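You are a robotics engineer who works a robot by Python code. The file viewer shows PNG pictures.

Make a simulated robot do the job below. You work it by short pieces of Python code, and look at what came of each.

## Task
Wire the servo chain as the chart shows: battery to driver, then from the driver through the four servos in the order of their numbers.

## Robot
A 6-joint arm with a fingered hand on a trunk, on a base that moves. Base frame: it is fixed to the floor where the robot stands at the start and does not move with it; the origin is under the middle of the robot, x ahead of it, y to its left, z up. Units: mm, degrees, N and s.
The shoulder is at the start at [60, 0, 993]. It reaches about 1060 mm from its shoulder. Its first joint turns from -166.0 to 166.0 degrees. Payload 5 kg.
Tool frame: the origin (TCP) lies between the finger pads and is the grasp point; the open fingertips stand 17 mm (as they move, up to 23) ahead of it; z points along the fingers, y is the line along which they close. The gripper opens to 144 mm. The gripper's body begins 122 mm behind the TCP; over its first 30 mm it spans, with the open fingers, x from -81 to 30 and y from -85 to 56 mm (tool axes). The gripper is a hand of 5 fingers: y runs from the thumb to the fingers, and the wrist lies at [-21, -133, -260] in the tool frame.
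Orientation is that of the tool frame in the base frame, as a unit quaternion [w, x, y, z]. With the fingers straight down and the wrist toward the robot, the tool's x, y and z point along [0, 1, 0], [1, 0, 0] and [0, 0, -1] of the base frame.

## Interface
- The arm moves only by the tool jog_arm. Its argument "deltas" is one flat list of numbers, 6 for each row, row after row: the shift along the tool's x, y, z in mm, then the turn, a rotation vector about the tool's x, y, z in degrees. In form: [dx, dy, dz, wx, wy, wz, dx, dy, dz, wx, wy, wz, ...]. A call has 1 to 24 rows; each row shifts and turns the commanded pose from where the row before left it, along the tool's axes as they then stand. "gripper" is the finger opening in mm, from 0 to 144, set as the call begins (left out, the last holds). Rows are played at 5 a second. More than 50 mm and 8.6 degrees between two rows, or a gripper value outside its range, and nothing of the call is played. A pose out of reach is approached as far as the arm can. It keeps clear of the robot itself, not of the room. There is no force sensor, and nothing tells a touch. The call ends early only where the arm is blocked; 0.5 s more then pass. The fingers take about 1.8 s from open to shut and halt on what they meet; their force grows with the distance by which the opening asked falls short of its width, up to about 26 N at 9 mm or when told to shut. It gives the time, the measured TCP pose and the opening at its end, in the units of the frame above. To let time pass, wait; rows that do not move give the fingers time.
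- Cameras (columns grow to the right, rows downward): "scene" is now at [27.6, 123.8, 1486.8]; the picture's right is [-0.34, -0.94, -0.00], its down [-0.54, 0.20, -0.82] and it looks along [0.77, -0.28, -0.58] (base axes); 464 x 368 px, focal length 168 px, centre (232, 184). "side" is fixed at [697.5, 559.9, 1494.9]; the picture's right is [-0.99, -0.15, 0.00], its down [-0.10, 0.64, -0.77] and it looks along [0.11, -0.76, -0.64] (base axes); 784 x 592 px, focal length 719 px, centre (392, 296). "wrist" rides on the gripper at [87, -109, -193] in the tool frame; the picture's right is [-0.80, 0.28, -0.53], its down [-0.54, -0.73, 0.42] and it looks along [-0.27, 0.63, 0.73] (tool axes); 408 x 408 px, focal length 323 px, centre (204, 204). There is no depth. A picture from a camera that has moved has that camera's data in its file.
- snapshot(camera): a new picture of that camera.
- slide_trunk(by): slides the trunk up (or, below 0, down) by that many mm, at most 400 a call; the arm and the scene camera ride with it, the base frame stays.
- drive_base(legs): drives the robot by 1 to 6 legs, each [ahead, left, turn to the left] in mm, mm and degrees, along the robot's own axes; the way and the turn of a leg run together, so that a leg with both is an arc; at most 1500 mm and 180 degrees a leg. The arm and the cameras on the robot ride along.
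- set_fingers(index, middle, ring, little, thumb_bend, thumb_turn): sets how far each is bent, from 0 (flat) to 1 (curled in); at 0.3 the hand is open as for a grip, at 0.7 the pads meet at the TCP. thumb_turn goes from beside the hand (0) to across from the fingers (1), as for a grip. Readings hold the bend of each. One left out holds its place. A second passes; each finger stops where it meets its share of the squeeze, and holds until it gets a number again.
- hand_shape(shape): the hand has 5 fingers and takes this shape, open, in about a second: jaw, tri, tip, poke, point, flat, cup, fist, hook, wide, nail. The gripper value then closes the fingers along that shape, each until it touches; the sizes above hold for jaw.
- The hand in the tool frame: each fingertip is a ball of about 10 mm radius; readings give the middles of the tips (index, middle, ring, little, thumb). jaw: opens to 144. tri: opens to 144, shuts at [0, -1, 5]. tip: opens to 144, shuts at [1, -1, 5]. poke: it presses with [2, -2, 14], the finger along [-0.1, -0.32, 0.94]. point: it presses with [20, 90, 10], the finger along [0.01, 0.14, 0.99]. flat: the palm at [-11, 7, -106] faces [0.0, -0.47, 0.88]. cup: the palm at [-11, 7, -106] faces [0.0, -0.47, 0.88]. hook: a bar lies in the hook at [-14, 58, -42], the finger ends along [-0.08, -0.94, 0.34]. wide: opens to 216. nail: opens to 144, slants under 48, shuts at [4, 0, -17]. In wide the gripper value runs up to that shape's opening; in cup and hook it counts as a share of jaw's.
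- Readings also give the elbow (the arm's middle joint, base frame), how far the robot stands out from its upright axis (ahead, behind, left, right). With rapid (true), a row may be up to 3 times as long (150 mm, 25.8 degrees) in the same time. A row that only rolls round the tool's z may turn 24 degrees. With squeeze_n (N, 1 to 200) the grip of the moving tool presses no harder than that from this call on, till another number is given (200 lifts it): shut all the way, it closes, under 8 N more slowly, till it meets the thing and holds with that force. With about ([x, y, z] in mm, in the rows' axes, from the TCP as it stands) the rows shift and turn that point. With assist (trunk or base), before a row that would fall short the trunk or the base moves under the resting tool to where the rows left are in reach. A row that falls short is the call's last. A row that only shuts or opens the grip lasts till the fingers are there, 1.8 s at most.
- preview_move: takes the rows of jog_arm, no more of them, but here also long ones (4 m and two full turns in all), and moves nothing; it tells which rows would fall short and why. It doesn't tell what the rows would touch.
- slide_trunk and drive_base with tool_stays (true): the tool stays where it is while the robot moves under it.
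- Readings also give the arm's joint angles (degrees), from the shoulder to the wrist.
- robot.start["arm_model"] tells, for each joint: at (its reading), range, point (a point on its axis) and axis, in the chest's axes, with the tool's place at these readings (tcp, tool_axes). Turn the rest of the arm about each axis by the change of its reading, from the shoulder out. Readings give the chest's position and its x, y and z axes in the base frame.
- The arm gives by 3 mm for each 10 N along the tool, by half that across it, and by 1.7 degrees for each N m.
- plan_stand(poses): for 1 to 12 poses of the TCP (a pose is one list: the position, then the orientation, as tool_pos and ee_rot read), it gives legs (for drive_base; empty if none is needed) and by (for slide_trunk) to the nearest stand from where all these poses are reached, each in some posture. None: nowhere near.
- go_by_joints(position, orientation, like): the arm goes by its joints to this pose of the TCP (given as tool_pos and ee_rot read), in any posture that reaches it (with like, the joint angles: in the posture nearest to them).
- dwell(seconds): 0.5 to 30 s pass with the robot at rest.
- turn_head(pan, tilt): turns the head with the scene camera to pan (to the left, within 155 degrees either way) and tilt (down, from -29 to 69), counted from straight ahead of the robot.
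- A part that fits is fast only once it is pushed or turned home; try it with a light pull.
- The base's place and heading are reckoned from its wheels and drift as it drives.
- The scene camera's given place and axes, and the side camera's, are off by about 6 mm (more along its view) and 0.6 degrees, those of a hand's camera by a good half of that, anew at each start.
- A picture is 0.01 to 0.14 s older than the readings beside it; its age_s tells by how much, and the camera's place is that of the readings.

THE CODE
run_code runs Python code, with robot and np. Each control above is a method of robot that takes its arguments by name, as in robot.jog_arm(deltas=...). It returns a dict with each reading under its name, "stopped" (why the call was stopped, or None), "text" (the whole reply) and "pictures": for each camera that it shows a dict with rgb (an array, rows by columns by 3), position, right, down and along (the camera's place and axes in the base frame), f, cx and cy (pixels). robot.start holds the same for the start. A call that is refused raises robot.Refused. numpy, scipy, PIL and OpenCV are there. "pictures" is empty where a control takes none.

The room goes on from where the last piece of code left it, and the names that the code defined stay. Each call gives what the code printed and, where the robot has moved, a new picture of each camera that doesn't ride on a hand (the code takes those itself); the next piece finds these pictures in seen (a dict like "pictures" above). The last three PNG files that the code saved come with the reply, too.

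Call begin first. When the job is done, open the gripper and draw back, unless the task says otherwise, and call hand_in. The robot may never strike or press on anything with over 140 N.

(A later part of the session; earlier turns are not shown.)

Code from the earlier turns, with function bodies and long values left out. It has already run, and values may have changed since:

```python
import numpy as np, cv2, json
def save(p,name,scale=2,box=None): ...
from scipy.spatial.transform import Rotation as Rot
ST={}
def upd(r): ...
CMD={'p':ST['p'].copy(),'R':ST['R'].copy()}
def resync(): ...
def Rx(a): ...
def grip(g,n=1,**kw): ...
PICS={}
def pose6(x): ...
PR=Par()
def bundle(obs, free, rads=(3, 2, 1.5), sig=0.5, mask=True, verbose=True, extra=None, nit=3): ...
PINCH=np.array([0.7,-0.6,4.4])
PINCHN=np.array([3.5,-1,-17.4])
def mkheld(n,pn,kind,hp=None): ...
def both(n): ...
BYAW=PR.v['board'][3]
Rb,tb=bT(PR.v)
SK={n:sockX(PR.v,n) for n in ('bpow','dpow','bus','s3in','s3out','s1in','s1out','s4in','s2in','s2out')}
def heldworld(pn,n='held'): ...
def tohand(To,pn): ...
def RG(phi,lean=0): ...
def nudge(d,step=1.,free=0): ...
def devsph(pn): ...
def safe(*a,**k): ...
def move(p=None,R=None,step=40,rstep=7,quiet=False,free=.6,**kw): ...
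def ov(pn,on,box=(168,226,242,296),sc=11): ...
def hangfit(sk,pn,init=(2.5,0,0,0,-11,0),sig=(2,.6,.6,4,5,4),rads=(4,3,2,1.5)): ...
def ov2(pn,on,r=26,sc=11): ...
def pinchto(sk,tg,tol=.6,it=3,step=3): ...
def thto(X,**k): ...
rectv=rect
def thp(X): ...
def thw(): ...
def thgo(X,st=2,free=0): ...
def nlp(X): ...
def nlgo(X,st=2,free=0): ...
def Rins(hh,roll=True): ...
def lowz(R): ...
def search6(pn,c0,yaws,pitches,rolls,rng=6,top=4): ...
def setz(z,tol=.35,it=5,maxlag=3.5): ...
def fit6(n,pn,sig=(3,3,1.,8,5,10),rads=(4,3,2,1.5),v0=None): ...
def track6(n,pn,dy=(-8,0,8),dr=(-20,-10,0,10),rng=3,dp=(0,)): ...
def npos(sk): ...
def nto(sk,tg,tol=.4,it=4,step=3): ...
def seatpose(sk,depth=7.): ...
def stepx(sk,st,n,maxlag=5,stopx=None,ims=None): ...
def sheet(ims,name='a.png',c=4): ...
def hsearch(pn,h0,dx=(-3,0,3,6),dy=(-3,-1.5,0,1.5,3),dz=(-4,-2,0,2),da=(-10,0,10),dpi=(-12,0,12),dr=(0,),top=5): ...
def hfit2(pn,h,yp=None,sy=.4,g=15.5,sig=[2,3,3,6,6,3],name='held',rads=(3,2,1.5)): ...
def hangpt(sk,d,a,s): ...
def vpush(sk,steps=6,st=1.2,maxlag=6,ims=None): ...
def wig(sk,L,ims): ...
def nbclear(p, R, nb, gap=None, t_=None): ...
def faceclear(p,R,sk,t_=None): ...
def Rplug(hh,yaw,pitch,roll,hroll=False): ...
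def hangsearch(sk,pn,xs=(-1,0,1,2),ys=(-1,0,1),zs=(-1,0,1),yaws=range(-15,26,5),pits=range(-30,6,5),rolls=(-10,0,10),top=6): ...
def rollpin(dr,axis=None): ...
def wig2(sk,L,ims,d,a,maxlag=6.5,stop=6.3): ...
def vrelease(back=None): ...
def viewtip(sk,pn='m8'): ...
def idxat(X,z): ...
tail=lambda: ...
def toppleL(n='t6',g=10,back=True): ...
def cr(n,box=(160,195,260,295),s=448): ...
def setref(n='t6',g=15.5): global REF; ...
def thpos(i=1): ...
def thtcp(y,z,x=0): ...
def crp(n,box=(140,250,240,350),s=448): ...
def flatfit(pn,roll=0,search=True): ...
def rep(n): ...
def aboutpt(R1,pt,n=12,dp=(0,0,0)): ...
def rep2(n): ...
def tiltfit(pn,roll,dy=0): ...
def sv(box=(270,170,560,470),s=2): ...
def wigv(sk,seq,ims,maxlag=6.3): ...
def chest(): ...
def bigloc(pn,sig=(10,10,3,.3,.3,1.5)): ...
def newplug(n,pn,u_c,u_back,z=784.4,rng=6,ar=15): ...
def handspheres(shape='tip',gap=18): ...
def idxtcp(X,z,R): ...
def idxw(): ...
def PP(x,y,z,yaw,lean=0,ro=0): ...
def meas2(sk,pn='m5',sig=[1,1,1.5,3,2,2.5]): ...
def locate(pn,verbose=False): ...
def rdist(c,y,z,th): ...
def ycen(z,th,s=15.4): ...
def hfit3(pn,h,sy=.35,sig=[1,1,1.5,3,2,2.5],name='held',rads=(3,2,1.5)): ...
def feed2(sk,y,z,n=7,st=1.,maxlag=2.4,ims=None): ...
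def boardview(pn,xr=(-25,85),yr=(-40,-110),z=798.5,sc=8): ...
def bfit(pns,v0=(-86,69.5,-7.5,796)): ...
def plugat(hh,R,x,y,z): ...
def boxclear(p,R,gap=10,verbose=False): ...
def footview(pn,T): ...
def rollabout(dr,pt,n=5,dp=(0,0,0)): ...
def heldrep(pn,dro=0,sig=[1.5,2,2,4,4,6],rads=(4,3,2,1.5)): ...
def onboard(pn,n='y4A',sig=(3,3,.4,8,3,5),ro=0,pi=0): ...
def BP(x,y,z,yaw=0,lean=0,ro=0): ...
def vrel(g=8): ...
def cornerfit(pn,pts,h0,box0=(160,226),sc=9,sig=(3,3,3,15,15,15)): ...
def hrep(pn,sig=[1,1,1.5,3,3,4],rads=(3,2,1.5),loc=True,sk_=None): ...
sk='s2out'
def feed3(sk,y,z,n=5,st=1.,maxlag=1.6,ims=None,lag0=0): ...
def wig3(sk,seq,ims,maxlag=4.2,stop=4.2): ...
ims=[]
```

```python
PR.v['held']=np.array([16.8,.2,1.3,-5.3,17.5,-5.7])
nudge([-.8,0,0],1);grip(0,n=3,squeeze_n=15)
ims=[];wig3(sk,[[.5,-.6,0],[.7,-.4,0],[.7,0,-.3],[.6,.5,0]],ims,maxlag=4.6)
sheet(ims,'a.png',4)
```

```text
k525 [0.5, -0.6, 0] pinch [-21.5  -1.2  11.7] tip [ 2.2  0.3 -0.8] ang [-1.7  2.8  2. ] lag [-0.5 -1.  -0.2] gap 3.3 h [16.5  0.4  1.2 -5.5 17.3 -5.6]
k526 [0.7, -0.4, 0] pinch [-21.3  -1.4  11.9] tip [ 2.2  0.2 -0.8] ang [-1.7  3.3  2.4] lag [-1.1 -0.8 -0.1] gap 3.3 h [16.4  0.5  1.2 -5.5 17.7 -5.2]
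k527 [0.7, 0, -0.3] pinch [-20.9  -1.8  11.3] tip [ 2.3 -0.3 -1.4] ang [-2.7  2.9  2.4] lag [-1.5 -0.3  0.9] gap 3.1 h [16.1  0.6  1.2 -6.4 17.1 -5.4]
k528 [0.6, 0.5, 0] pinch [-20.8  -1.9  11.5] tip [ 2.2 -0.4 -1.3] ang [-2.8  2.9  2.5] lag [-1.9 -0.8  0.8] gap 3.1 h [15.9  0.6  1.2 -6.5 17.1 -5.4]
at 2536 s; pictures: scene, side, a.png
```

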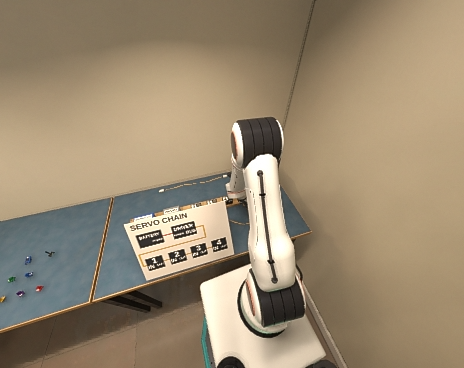

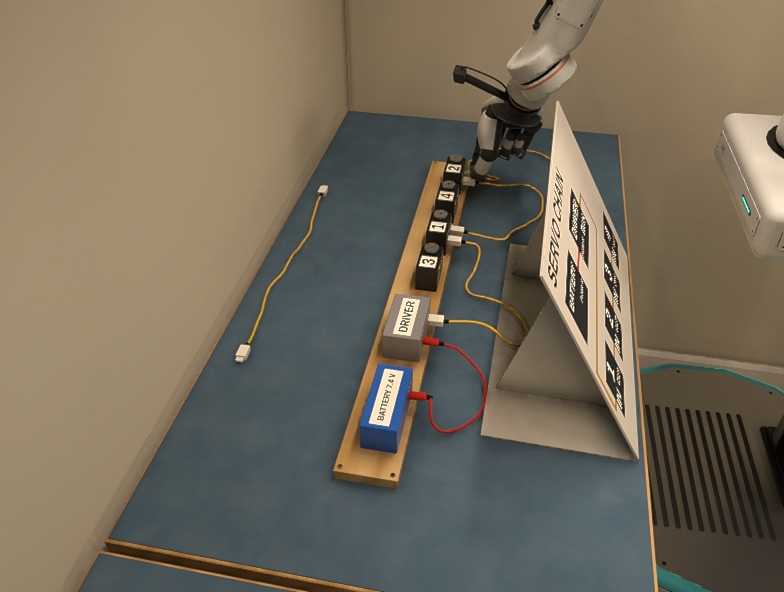

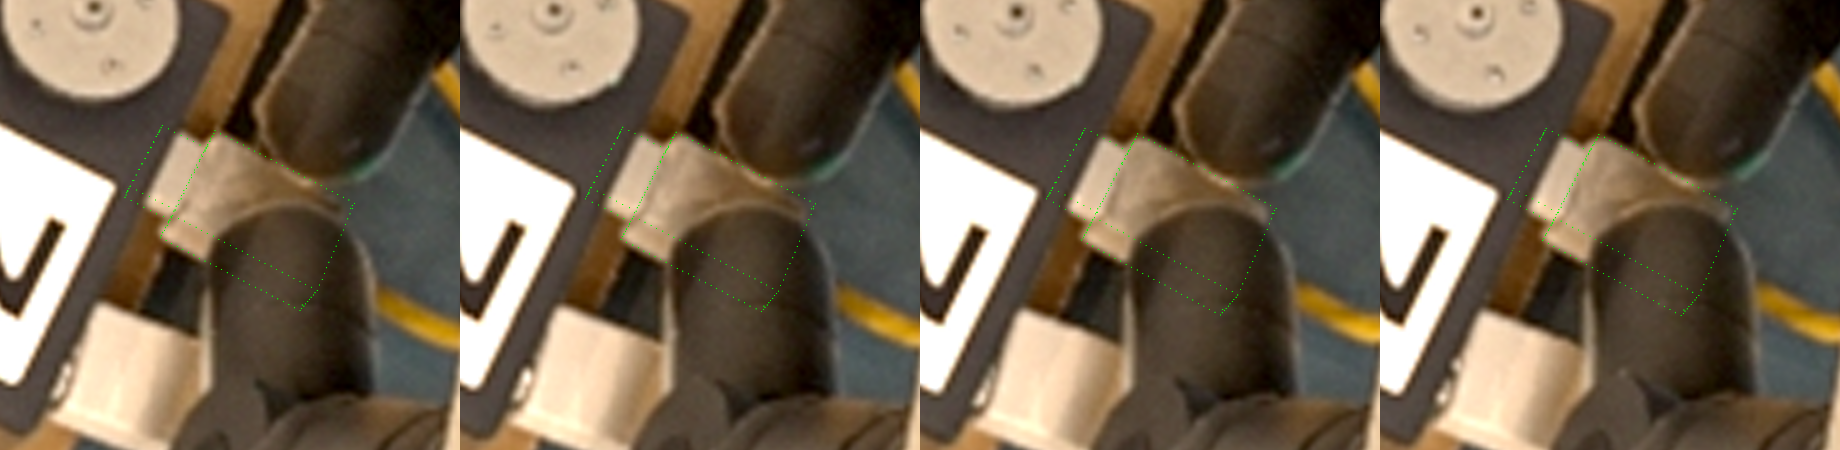

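```python
ims=[];wig3(sk,[[.9,0,0],[.9,0,0],[.7,-.6,0],[.5,0,.7]],ims,maxlag=5)
sheet(ims,'a.png',4)
```

```text
k529 [0.9, 0, 0] pinch [-20.8  -1.8  11.3] tip [ 2.1 -0.4 -1.4] ang [-2.9  3.   2.6] lag [-2.7 -0.8  0.7] gap 3.1 h [15.8  0.6  1.3 -6.6 17.1 -5.3]
k530 [0.9, 0, 0] pinch [-18.8  -1.9  11.6] tip [ 3.3 -0.5 -1.3] ang [-2.6  3.2  2.6] lag [-2.8  0.1  0.2] gap 2.9 h [14.9  0.6  1.4 -6.4 17.5 -5.1]
k531 [0.7, -0.6, 0] pinch [-18.6  -1.9  11.6] tip [ 3.1 -0.3 -1.4] ang [-1.8  3.8  2.7] lag [-3.5  0.7  0.2] gap 2.9 h [14.5  0.7  1.4 -5.6 18.2 -4.8]
k532 [0.5, 0, 0.7] pinch [-18.5  -2.1  11.6] tip [ 3.2 -0.1 -1.5] ang [-0.8  4.4  2.8] lag [-2.8 -1.6 -0.4] gap 2.9 h [14.5  0.9  1.3 -4.6 18.9 -4.6]
at 2537 s; pictures: scene, side, a.png
```

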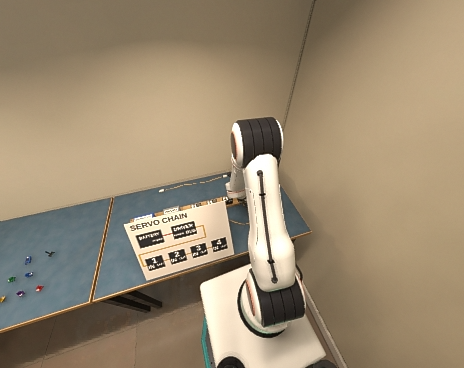

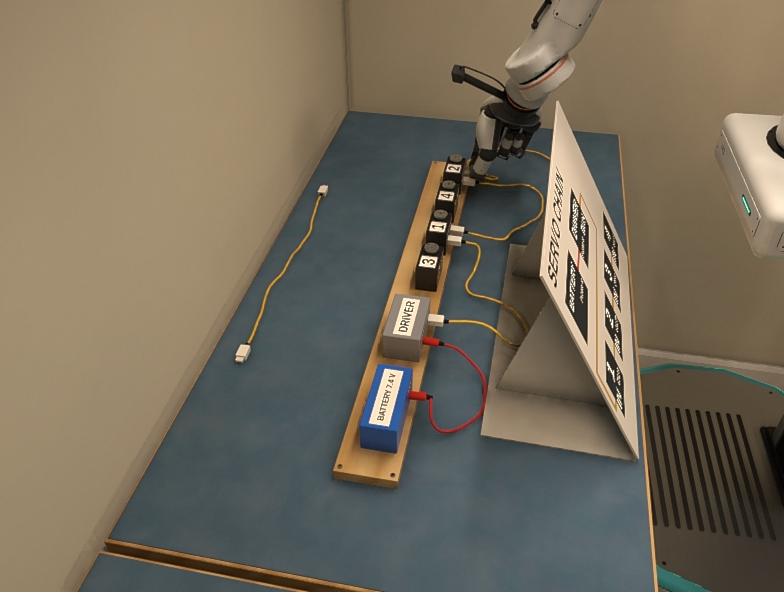

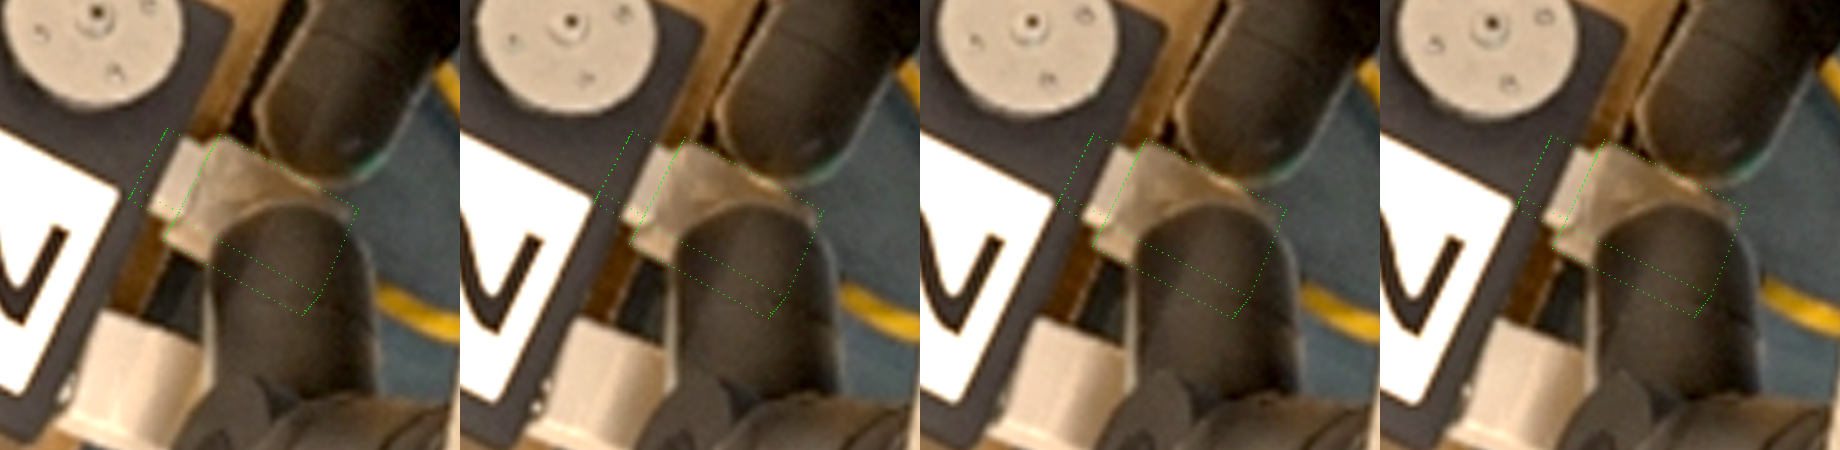

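```python
ims=[];wig3(sk,[[.9,0,0],[.8,.5,-.3],[.8,0,0],[.8,0,0]],ims,maxlag=5.2,stop=4.6)
sheet(ims,'a.png',4)
```

```text
k533 [0.9, 0, 0] pinch [-17.   -2.2  11.9] tip [ 4.5 -0.2 -1.3] ang [-1.2  4.   2.4] lag [-2.4 -0.7  0.6] gap 2.8 h [14.3  1.   1.3 -5.  18.5 -5. ]
k534 [0.8, 0.5, -0.3] pinch [-16.9  -2.2  12. ] tip [ 4.1 -0.2 -1.3] ang [-1.3  4.1  2.3] lag [-3.1 -1.3  0.9] gap 3.0 h [13.9  1.   1.4 -5.1 18.5 -5.1]
k535 [0.8, 0, 0] pinch [-15.3  -2.2  11.7] tip [ 5.8 -0.2 -1.6] ang [-1.2  4.   2. ] lag [-1.6 -0.5 -0.9] gap 3.0 h [13.9  1.   1.3 -5.  18.4 -5.4]
at 2539 s; pictures: scene, side, a.png
```

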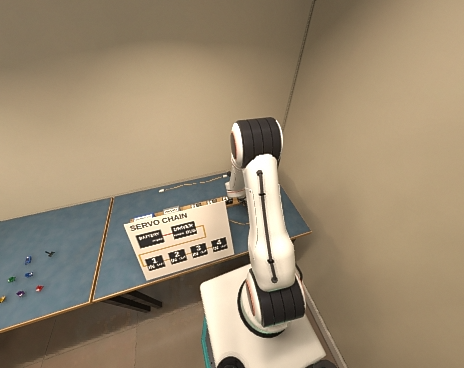

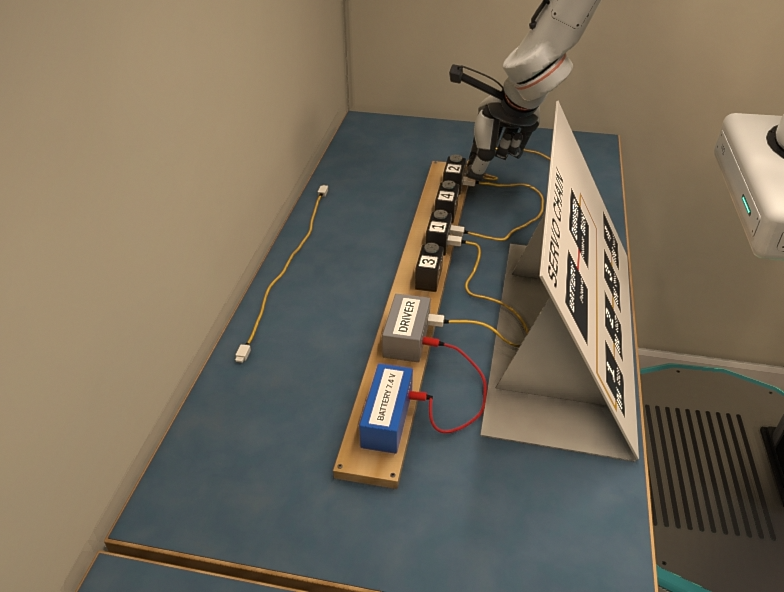

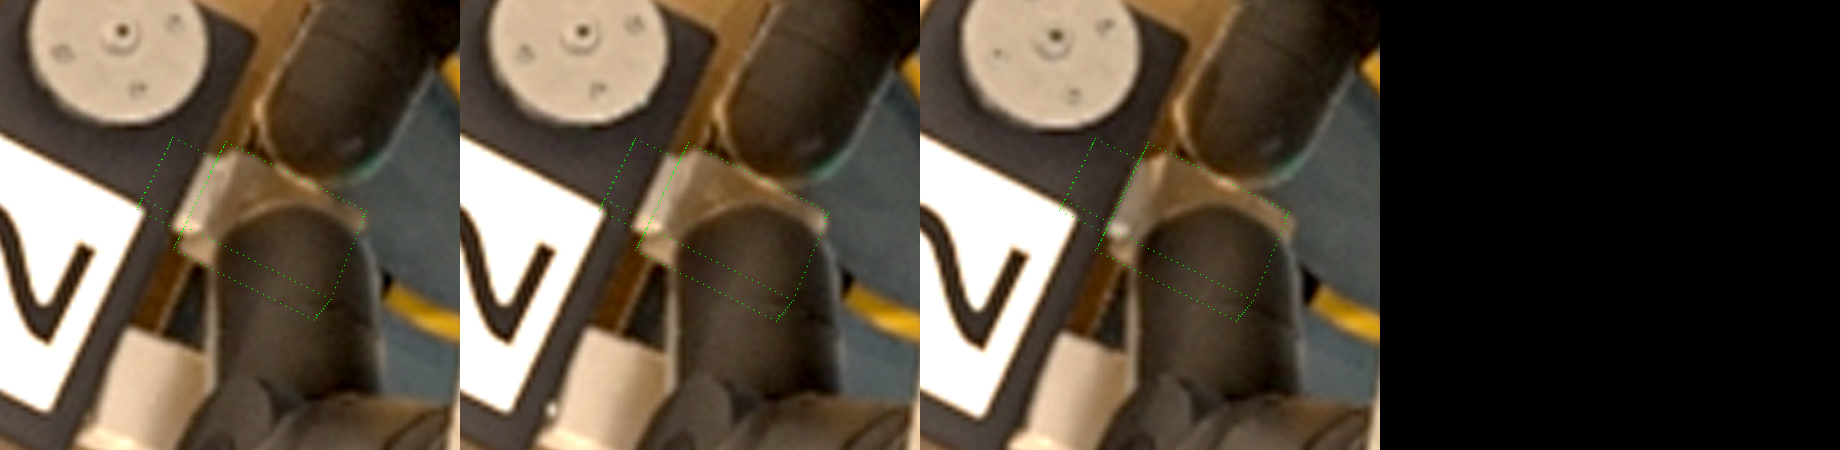

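```python
ims=[]
for pn in ('k529','k532','k535'):
    d,a=hangfit(sk,pn,(2.5,0,0,-1,2,2),sig=(1.5,.5,.5,4,6,4),rads=(3,2,1.5));print('    inhand',np.round(tohand(pose6(PR.v['seat']),pn),1));ims.append(ov2(pn,['seat'],26,10))
sheet(ims,'a.png',3)
sheet([rectv(pn,sk) for pn in ('k520','k529','k532','k535')],'b.png',4)
```

```text
s2out k529 tip [2.7, 0.4, 0.5] ang [-0.4, -3.3, 3.0] +- [0.2, 0.2, 0.5, 1.2, 1.9, 3.1]
    inhand [16.7  1.1  2.3 -3.2 11.2 -4. ]
  s2out k532 tip [3.2, 0.6, 0.3] ang [1.3, -1.4, 2.5] +- [0.2, 0.2, 0.5, 1.4, 2.6, 3.3]
    inhand [14.8  1.4  2.3 -1.8 13.4 -4.1]
  s2out k535 tip [2.5, -0.2, -0.2] ang [-2.9, 3.7, 2.3] +- [0.2, 0.3, 0.5, 1.3, 2.1, 3.8]
    inhand [11.1  1.5  3.5 -6.7 17.8 -5.5]
at 2539 s; pictures: a.png, b.png
```

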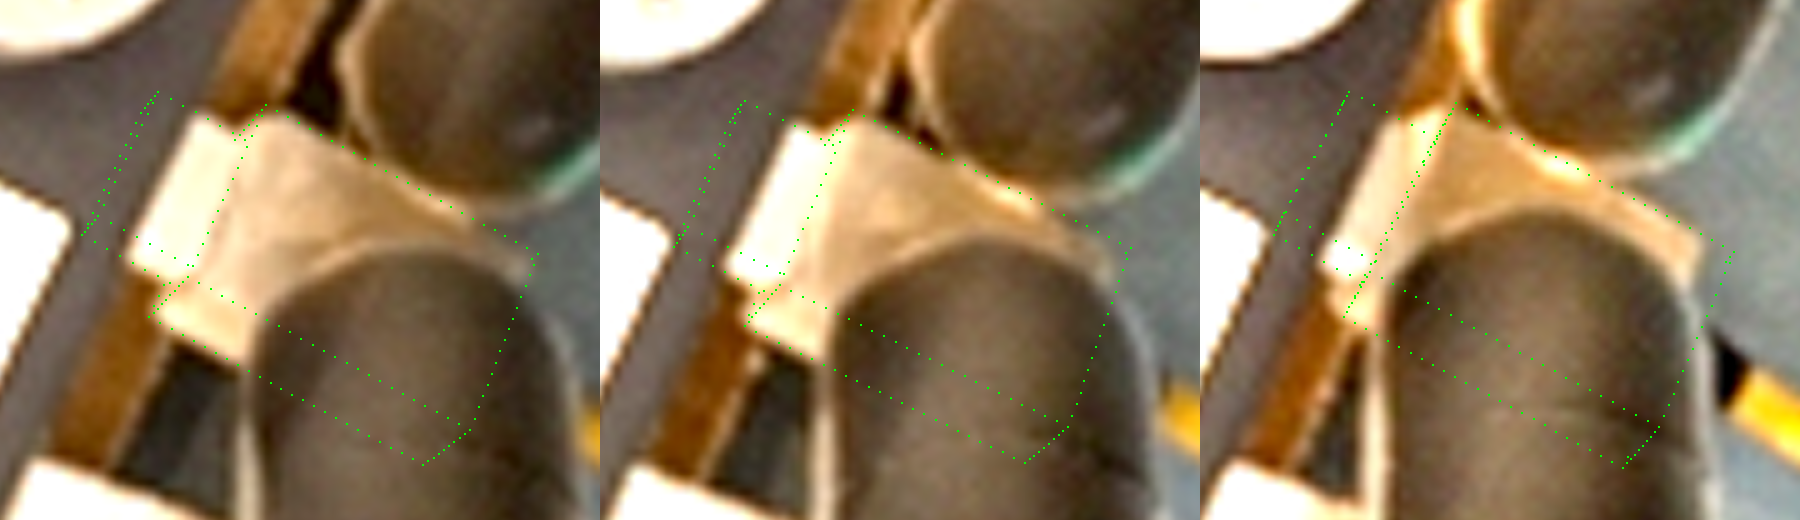

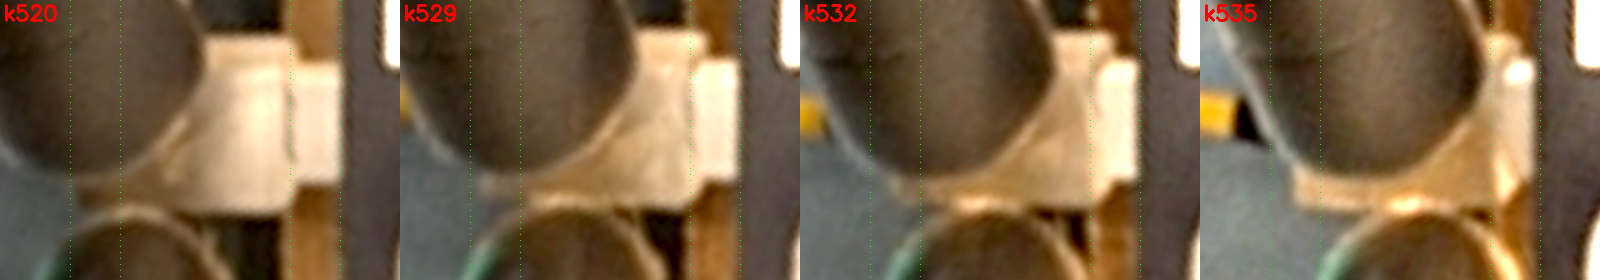

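```python
nudge([-1.2,0,0],1);grip(11,n=3,squeeze_n=6)
move(CMD['p']-CMD['R'][:,2]*14,step=2.5,quiet=True,free=0)
R=RG(BYAW,6)@Rx(5);safe([(SK[sk]+Rb@[-40,0,42]-R@PINCHN,R)],cl=4,step=6,rstep=2)
both('z29');locate('z29');devsph('z29')
d,a=hangfit(sk,'z29',(4.3,0,0,0,0,0));i1=ov2('z29',['seat'],30,10)
d2,a2=hangfit('s2in','z29',(6,0,0,3,0,0));i2=ov2('z29',['seat'],30,10)
sheet([i1,i2],'a.png',2)
```

```text
at [ 687.5 -613.8  841.6] err [-1.3  0.3 -1. ] [ 0.2  0.2 -0.2] gap 11.5 J [6.6, 36.0, 0.0, 111.0, -60.8, 55.2, 106.5]
  s2out z29 tip [4.5, 0.6, 0.3] ang [2.8, -3.7, -1.4] +- [0.5, 0.3, 0.5, 1.5, 3.5, 2.0]
  s2in z29 tip [6.4, 0.3, 0.4] ang [3.8, -4.9, -0.6] +- [0.5, 0.3, 0.6, 1.1, 3.6, 1.1]
at 2545 s; pictures: scene, side, a.png
```

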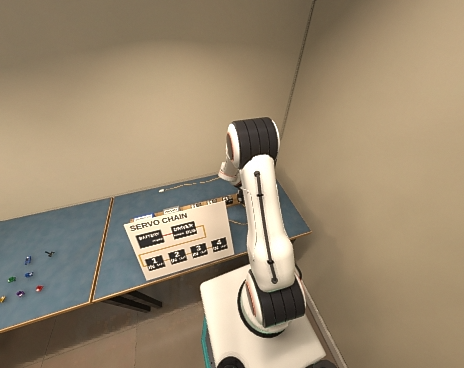

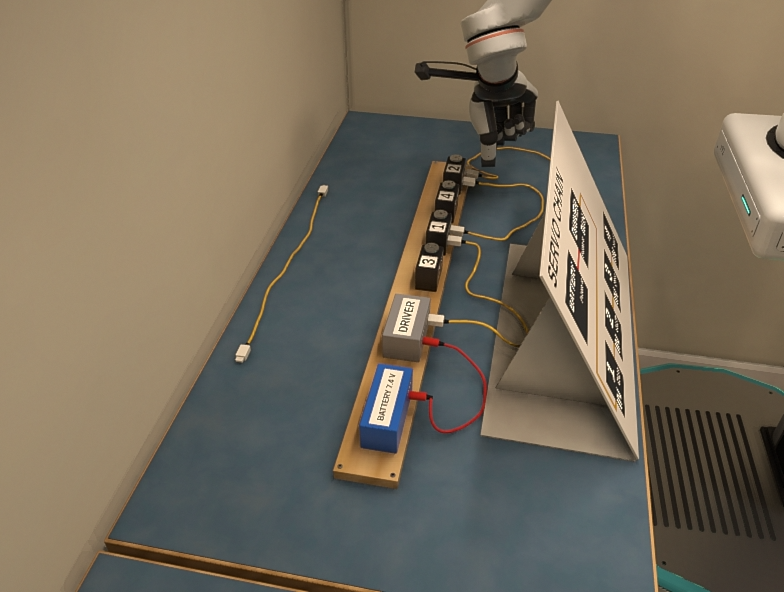

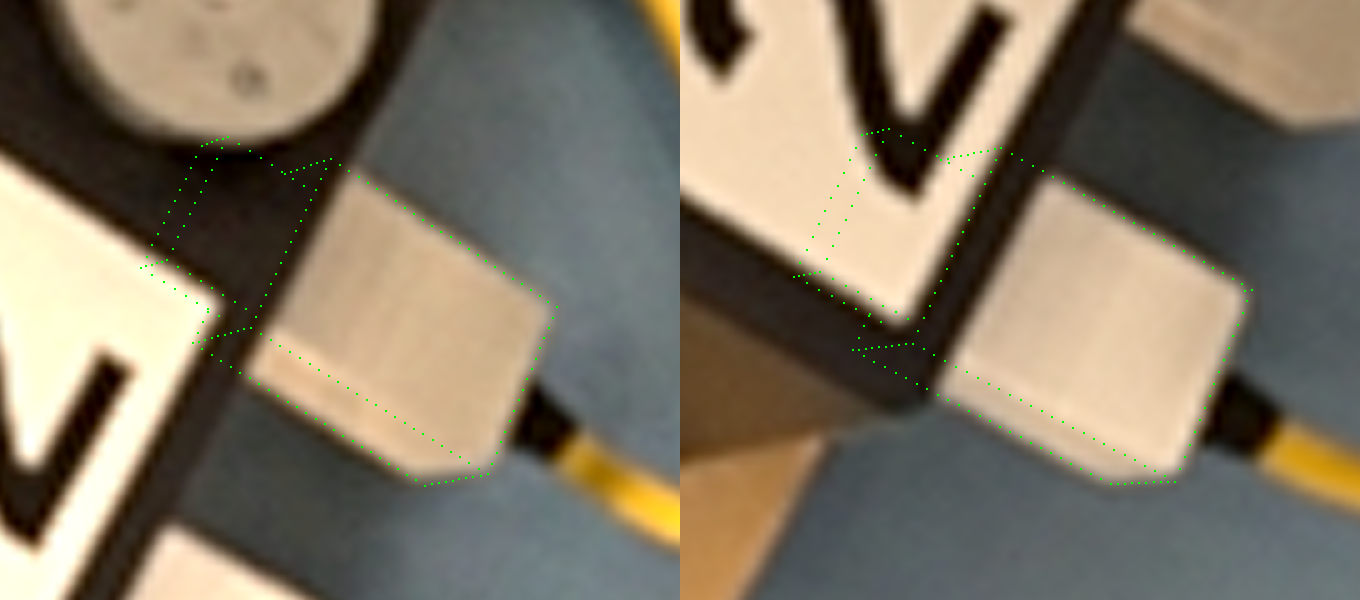

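```python
def totip(sk,g=9):
    Pn=PINCHN if ST['r']['shape']=='nail' else PINCH;R=RG(BYAW,-4)
    safe([(SK[sk]+Rb@[-26,0,82 if ST['r']['shape']=='nail' else 70]-R@Pn,R)],cl=4,step=15,rstep=4)
    if ST['r']['shape']!='tip': upd(robot.hand_shape(shape='tip'));grip(g,n=6,squeeze_n=8);resync()
    else: grip(g,n=2)
def presspre(sk,d,a,dy=0,lean=0,ro=0,s=38.5):
    R=RG(BYAW,lean)@Rx(ro);g=hangpt(sk,d,a,s)+[0,dy,.3];g[1]=np.clip(g[1],-2.5,2.5);G=SK[sk]+Rb@g
    safe([(G+[3,0,45]-R@PINCH,R),(G+[0,0,18]-R@PINCH,R)],cl=3,step=10,rstep=3)
    n,q=pinchto(sk,g+[0,0,7]);n,q=pinchto(sk,g);devsph(n);d,a=hangfit(sk,n,np.r_[d,a]);return n,q,d,a
totip(sk)
n,q,d,a=presspre(sk,d,a);ims=[ov2(n,['seat'],30,7)]
grip(0,n=4,squeeze_n=14);print(ST['r']['finger_gap'])
n,q,d,a=wig2(sk,[[0,0,0],[.8,1.,1.],[1.2,.6,.8],[1.2,0,0],[1.2,0,0],[1.2,0,0],[1.2,0,0]],ims,d,a,maxlag=6,stop=7.0)
sheet(ims,'a.png',4)
```

```text
at [ 705.7 -615.9  883.3] err [-0.   0.6  1.3] [ 0.1 -0.1 -0.1] gap 11.5 J [4.0, 29.5, 0.0, 117.3, -71.5, 52.8, 123.0]
at [ 698.3 -617.3  838.3] err [-1.  -0.1  0.2] [-0.1  0.1  0.2] gap 8.2 J [4.1, 36.3, 0.0, 114.4, -71.9, 52.9, 122.5]
 pinch [-34.2  -1.3   5.1]
 pinch [-34.1  -1.3  -1.9]
  s2out k539 tip [3.9, 0.5, 0.4] ang [3.1, -4.7, 3.4] +- [0.4, 0.3, 0.5, 1.6, 2.9, 1.7]
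0.0
[0, 0, 0] pinch [-34.5  -0.8  -1.7] lag [ 0.6 -0.4  0.3]  s2out k540 tip [4.0, 0.4, 0.3] ang [2.7, -4.2, 4.7] +- [0.5, 0.5, 0.8, 1.6, 2.9, 2.0]
[0.8, 1.0, 1.0] pinch [-34.3   0.   -1.1] lag [-0.9 -0.1  0.2]  s2out k541 tip [3.9, 0.3, 0.2] ang [1.6, -3.7, 4.8] +- [0.5, 0.5, 0.8, 1.7, 3.1, 2.1]
[1.2, 0.6, 0.8] pinch [-33.8   0.4  -0.5] lag [-1.6 -0.1 -0.9]  s2out k542 tip [4.0, 0.2, 0.2] ang [0.4, -2.9, 5.1] +- [0.5, 0.5, 0.8, 1.7, 3.1, 1.7]
[1.2, 0, 0] pinch [-33.6   0.2  -1.1] lag [-2.1 -0.9 -0.4]  s2out k543 tip [4.3, 0.2, 0.3] ang [0.2, -3.0, 5.4] +- [0.5, 0.5, 0.8, 1.7, 3.0, 1.7]
[1.2, 0, 0] pinch [-33.6   0.2  -1. ] lag [-3.3 -1.  -0.2]  s2out k544 tip [4.3, 0.2, 0.3] ang [0.1, -2.8, 5.3] +- [0.5, 0.5, 0.8, 1.7, 3.1, 1.7]
[1.2, 0, 0] pinch [-32.9   0.5  -1.2] lag [-3.6 -0.4 -0.5]  s2out k545 tip [4.7, 0.3, 0.3] ang [0.0, -3.2, 5.2] +- [0.5, 0.5, 0.8, 1.7, 3.1, 2.0]
[1.2, 0, 0] pinch [-32.4   0.2  -1.7] lag [-4.3 -0.4 -0.7]  s2out k546 tip [4.9, 0.3, 0.3] ang [0.5, -2.9, 5.6] +- [0.5, 0.5, 0.8, 1.7, 3.1, 2.1]
at 2561 s; pictures: scene, side, a.png
```

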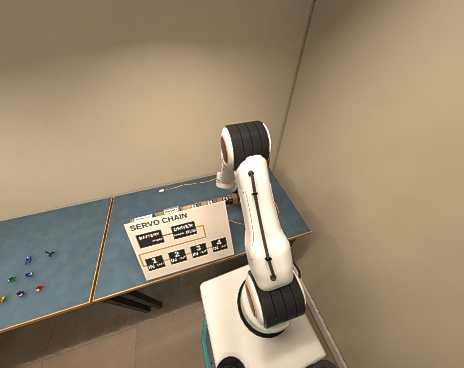

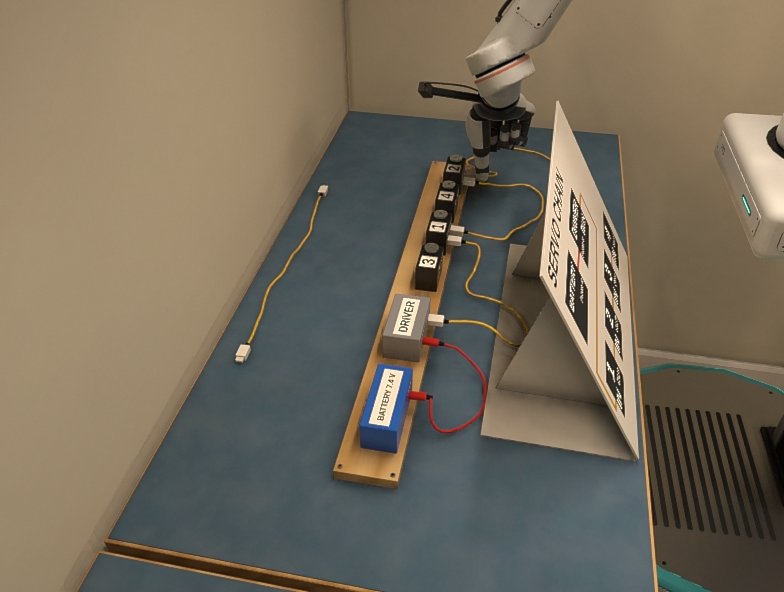

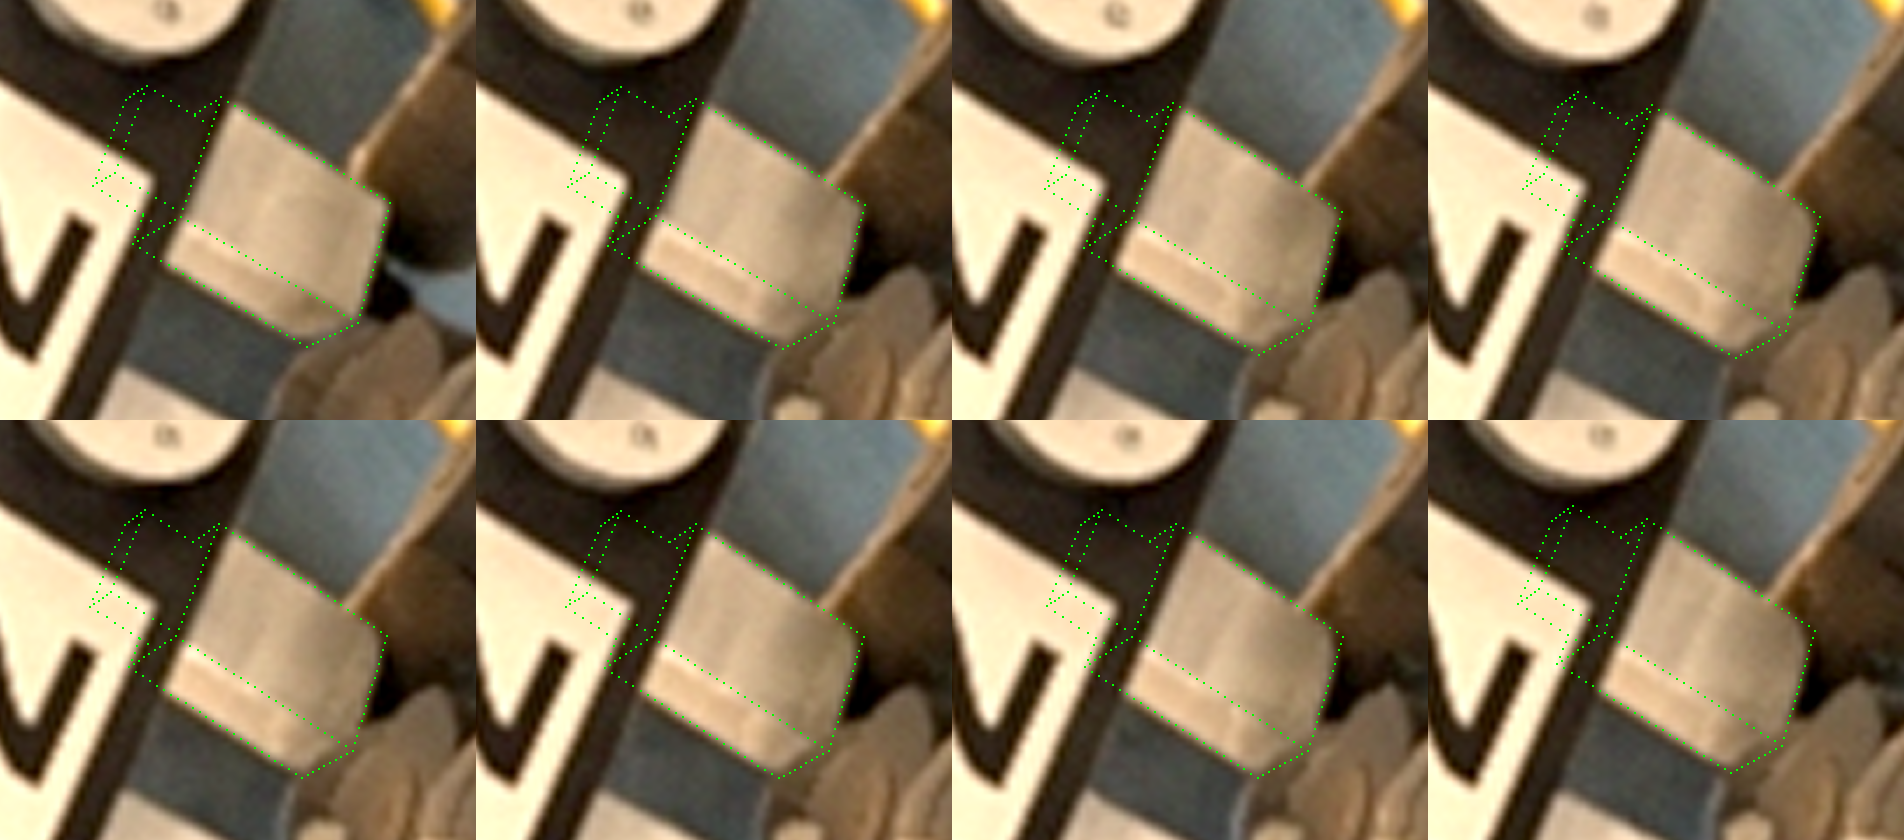

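```python
ims=[]
n,q,d,a=wig2(sk,[[.8,0,1.],[1,.3,.6],[1,0,0],[1,0,0],[1,0,0],[1,0,0]],ims,d,a,maxlag=7,stop=7.1)
sheet(ims,'a.png',4)
```

```text
[0.8, 0, 1.0] pinch [-31.5   0.4  -0.5] lag [-4.6 -0.5 -0.1]  s2out k547 tip [5.6, 0.3, 0.1] ang [0.8, -2.0, 5.6] +- [0.5, 0.5, 0.8, 1.9, 3.3, 1.7]
[1, 0.3, 0.6] pinch [-29.9   0.3  -0.1] lag [-4.3 -1.7 -2.2]  s2out k548 tip [7.1, 0.2, 0.1] ang [1.2, -1.6, 5.3] +- [0.5, 0.6, 0.8, 2.0, 3.3, 2.0]
at 2562 s; pictures: scene, side, a.png
```

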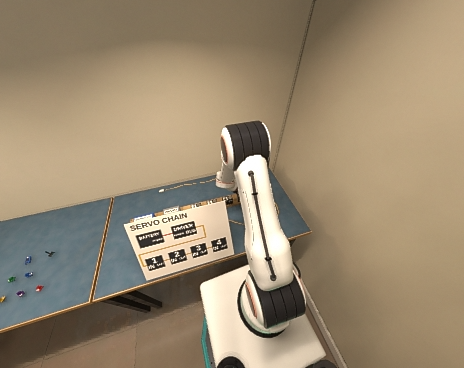

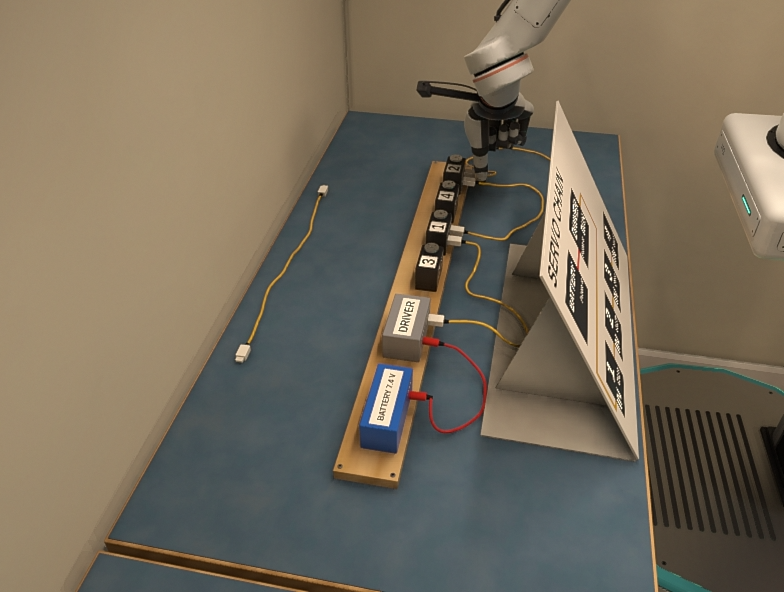

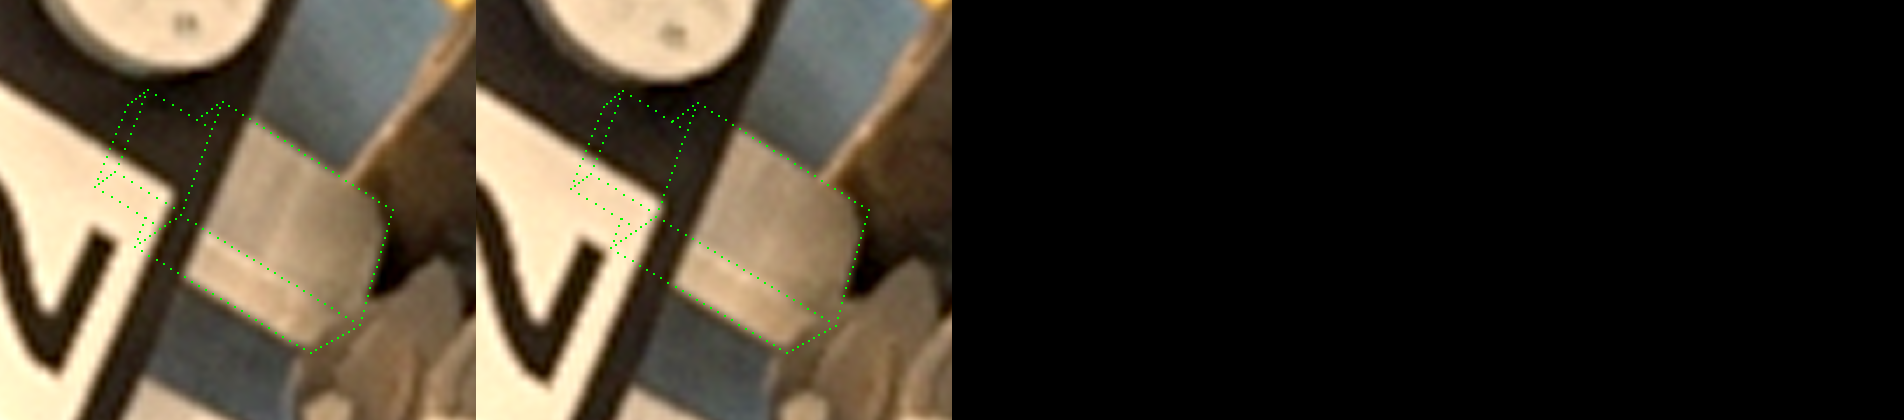

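```python
ims=[]
n,q,d,a=wig2(sk,[[1,0,.3],[.8,0,0]],ims,d,a,maxlag=7,stop=8)
vrel();viewtip(sk,'z30');devsph('z30')
d,a=hangfit('s2out','z30',(7,0,0,0,0,3));ims=[ov2('z30',['seat'],30,7)]
sk='s2in';d,a=hangfit('s2in','z30',(6.3,0,0,3,0,0));ims.append(ov2('z30',['seat'],30,7))
n,q,d,a=presspre(sk,d,a);ims.append(ov2(n,['seat'],30,7))
grip(0,n=4,squeeze_n=14)
n,q,d,a=wig2(sk,[[.5,1,1],[1.2,.8,.8],[1.2,0,0],[1.2,0,0],[1.2,0,0],[1.2,0,0],[1,0,0]],ims,d,a,maxlag=6.5,stop=7.5)
sheet(ims[:3]+ims[-5:],'a.png',4)
```

```text
[1, 0, 0.3] pinch [-29.3   0.3   0.9] lag [-3.3 -0.9 -2.1]  s2out k549 tip [7.2, 0.3, 0.1] ang [2.0, -0.9, 5.4] +- [0.5, 0.6, 0.8, 2.0, 3.4, 1.5]
[0.8, 0, 0] pinch [-29.    0.3   0.4] lag [-3.8 -0.9 -2.4]  s2out k550 tip [7.5, 0.1, 0.1] ang [1.1, -0.9, 5.0] +- [0.5, 0.6, 0.8, 2.0, 3.4, 1.6]
at [ 687.1 -616.3  856.3] err [-0.3 -1.2 -1.7] [ 0.1  0.  -0.3] gap 7.9 J [4.1, 32.9, 0.0, 116.2, -69.9, 54.6, 119.2]
  s2out z30 tip [6.8, -0.0, -0.1] ang [0.9, 2.2, 0.7] +- [0.2, 0.3, 0.5, 1.5, 3.2, 2.1]
  s2in z30 tip [6.2, 0.2, 0.3] ang [1.2, -3.8, -0.9] +- [0.3, 0.3, 0.6, 1.2, 3.5, 1.2]
at [ 703.  -584.3  837.8] err [ 0.3  2.2 -0.2] [-0.  -0.3 -0.3] gap 7.9 J [0.3, 36.5, 0.0, 114.0, -69.8, 54.9, 123.7]
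 pinch [-31.9  -0.1   4.7]
 pinch [-32.6  -0.6  -2.3]
  s2in k555 tip [6.5, 0.0, 0.2] ang [0.3, -2.3, 5.4] +- [0.4, 0.3, 0.5, 1.5, 2.8, 1.5]
[0.5, 1, 1] pinch [-32.3   0.7  -2.1] lag [-0.8 -0.4 -1. ]  s2in k556 tip [6.7, 0.0, 0.0] ang [0.1, -1.0, 6.6] +- [0.4, 0.5, 0.8, 1.5, 2.7, 1.4]
[1.2, 0.8, 0.8] pinch [-32.2   0.8  -1.2] lag [-1.  -0.1 -1.1]  s2in k557 tip [6.6, 0.1, -0.1] ang [1.6, 0.9, 6.7] +- [0.4, 0.5, 0.8, 1.5, 2.8, 1.4]
[1.2, 0, 0] pinch [-31.9   0.6  -1.1] lag [-1.9 -0.4 -1. ]  s2in k558 tip [6.8, 0.0, -0.2] ang [1.6, 1.6, 6.9] +- [0.4, 0.5, 0.8, 1.5, 2.8, 1.2]
[1.2, 0, 0] pinch [-31.1   0.2  -1.4] lag [-2.4 -1.7 -0.7]  s2in k559 tip [6.9, 0.2, -0.1] ang [2.9, 1.0, 6.7] +- [0.5, 0.5, 0.8, 1.6, 3.0, 1.2]
[1.2, 0, 0] pinch [-30.8   0.4  -1.9] lag [-4.4 -0.7 -0.3]  s2in k560 tip [7.1, 0.2, -0.0] ang [2.8, -0.1, 7.0] +- [0.5, 0.5, 0.8, 1.7, 3.0, 1.4]
[1.2, 0, 0] pinch [-30.4   0.3  -1.9] lag [-5.3 -0.9 -0.1]  s2in k561 tip [7.1, 0.2, -0.0] ang [3.2, -0.4, 6.4] +- [0.5, 0.5, 0.8, 1.7, 3.0, 1.4]
[1, 0, 0] pinch [-30.4   0.3  -1.7] lag [-6.1 -0.9 -0. ]  s2in k562 tip [7.1, 0.2, 0.0] ang [3.3, -0.4, 6.5] +- [0.5, 0.5, 0.8, 1.7, 3.0, 1.4]
at 2580 s; pictures: scene, side, a.png
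```

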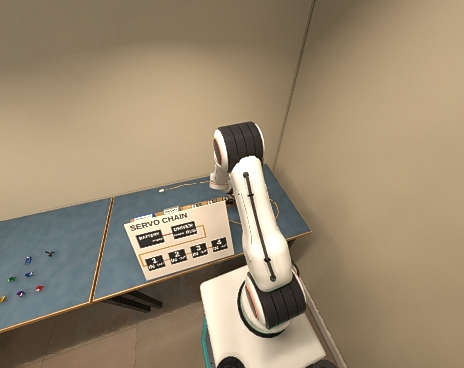

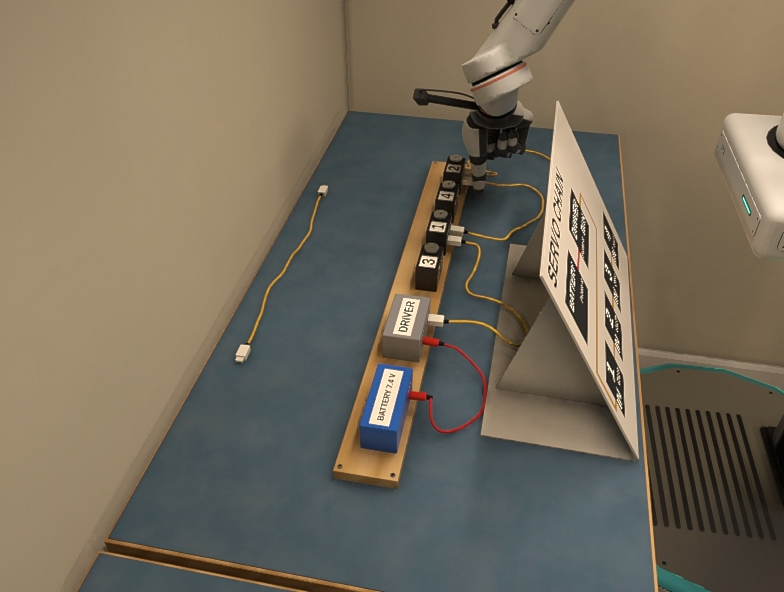

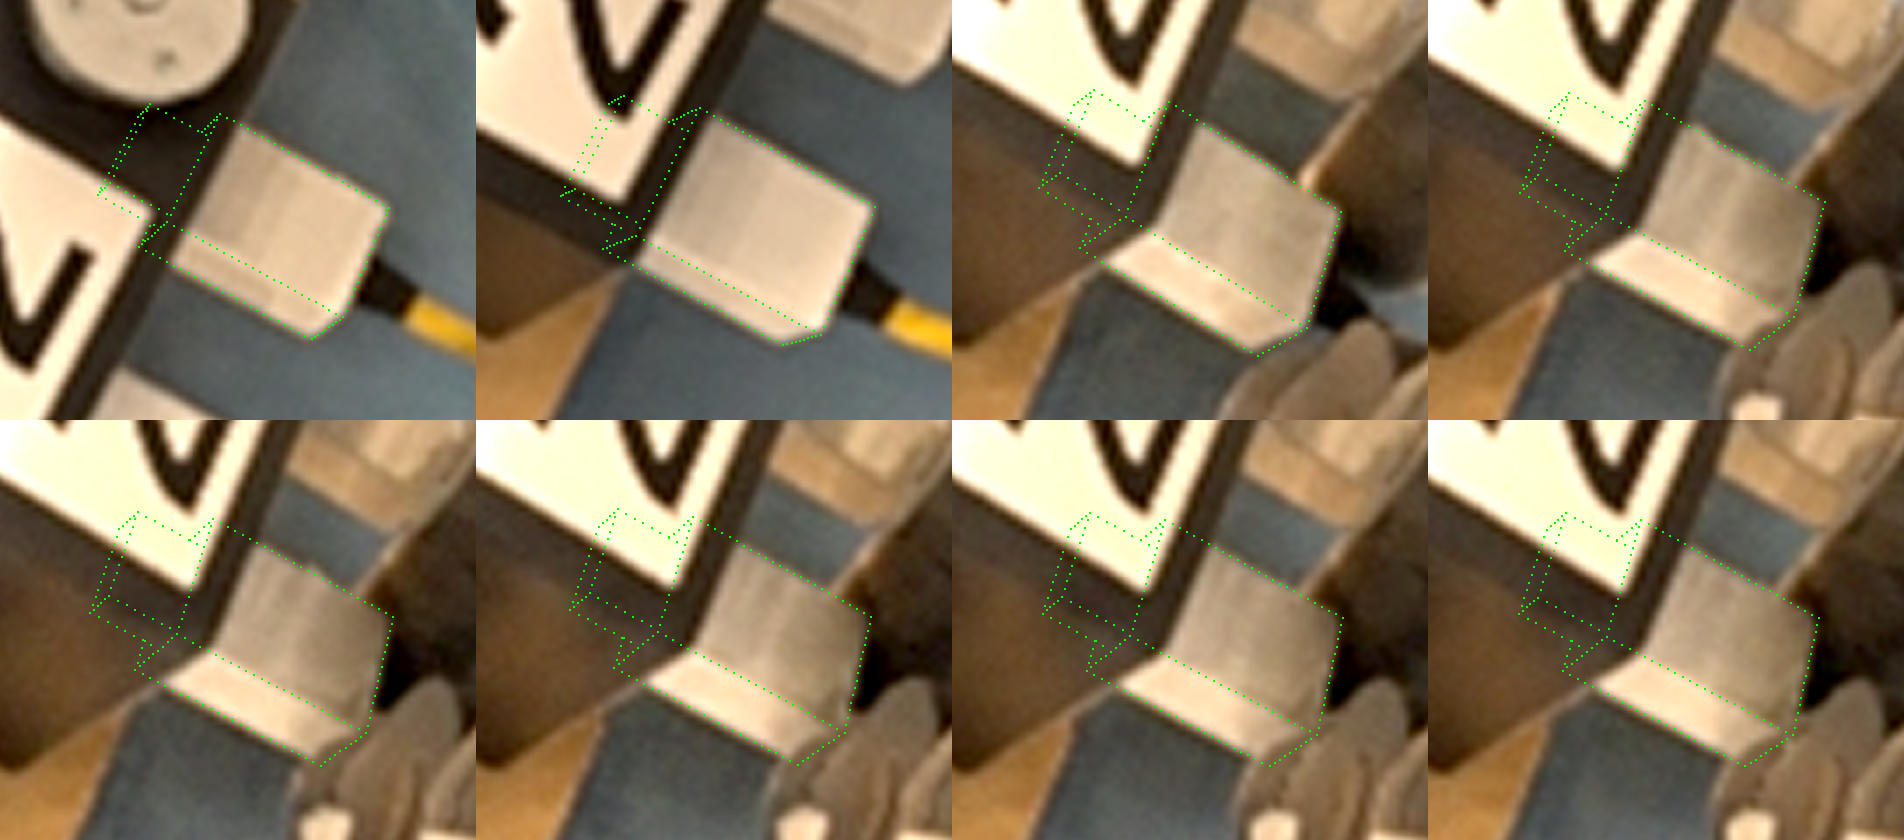

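```python
vrel();viewtip('s2out','z31');devsph('z31')
for s_ in ('s2out','s2in'): d,a=hangfit(s_,'z31',(7,0,0,0,0,3))
R=RG(BYAW,-3);safe([(SK['s2out']+Rb@[-30,0,90]-R@PINCH,R)],cl=4,step=15,rstep=4)
upd(robot.hand_shape(shape='nail'));grip(25,n=6,squeeze_n=6);resync()
ro=19
W=[PP(680,-630,920,25,0,ro*.6),PP(630,-650,900,45,0,ro),PP(600,-650,890,65,0,ro),PP(580,-660,880,85,0,ro*.8),PP(570,-680,870,112,0,4),PP(575,-692,845,125,0,0)]
safe(W,cl=8,step=20,rstep=3)
both('z32');save(PICS['z32']['rgb'],'a.png',2)
```

```text
at [ 687.5 -615.3  856.9] err [ 0.1 -0.2 -1.1] [-0.1  0.   0.2] gap 8.0 J [4.0, 32.9, 0.0, 116.3, -70.4, 54.4, 119.5]
  s2out z31 tip [7.0, 0.2, 0.2] ang [1.7, -1.5, -0.9] +- [0.3, 0.3, 0.5, 1.6, 3.3, 2.1]
  s2in z31 tip [7.0, 0.3, 0.1] ang [3.6, -0.7, 1.5] +- [0.3, 0.3, 0.6, 1.2, 3.3, 1.4]
at [ 702.2 -617.1  911.6] err [-0.9 -1.2 -0.3] [-0.   0.2 -0.3] gap 8.0 J [4.0, 26.0, 0.0, 117.2, -69.0, 56.2, 116.6]
at [ 576.5 -694.6  826.4] err [-1.3 -0.3 -1.2] [ 0.1  0.1 -0. ] gap 24.8 J [51.3, 34.1, 0.0, 121.6, 50.8, 48.8, -154.8]
at 2604 s; pictures: scene, side, a.png
```

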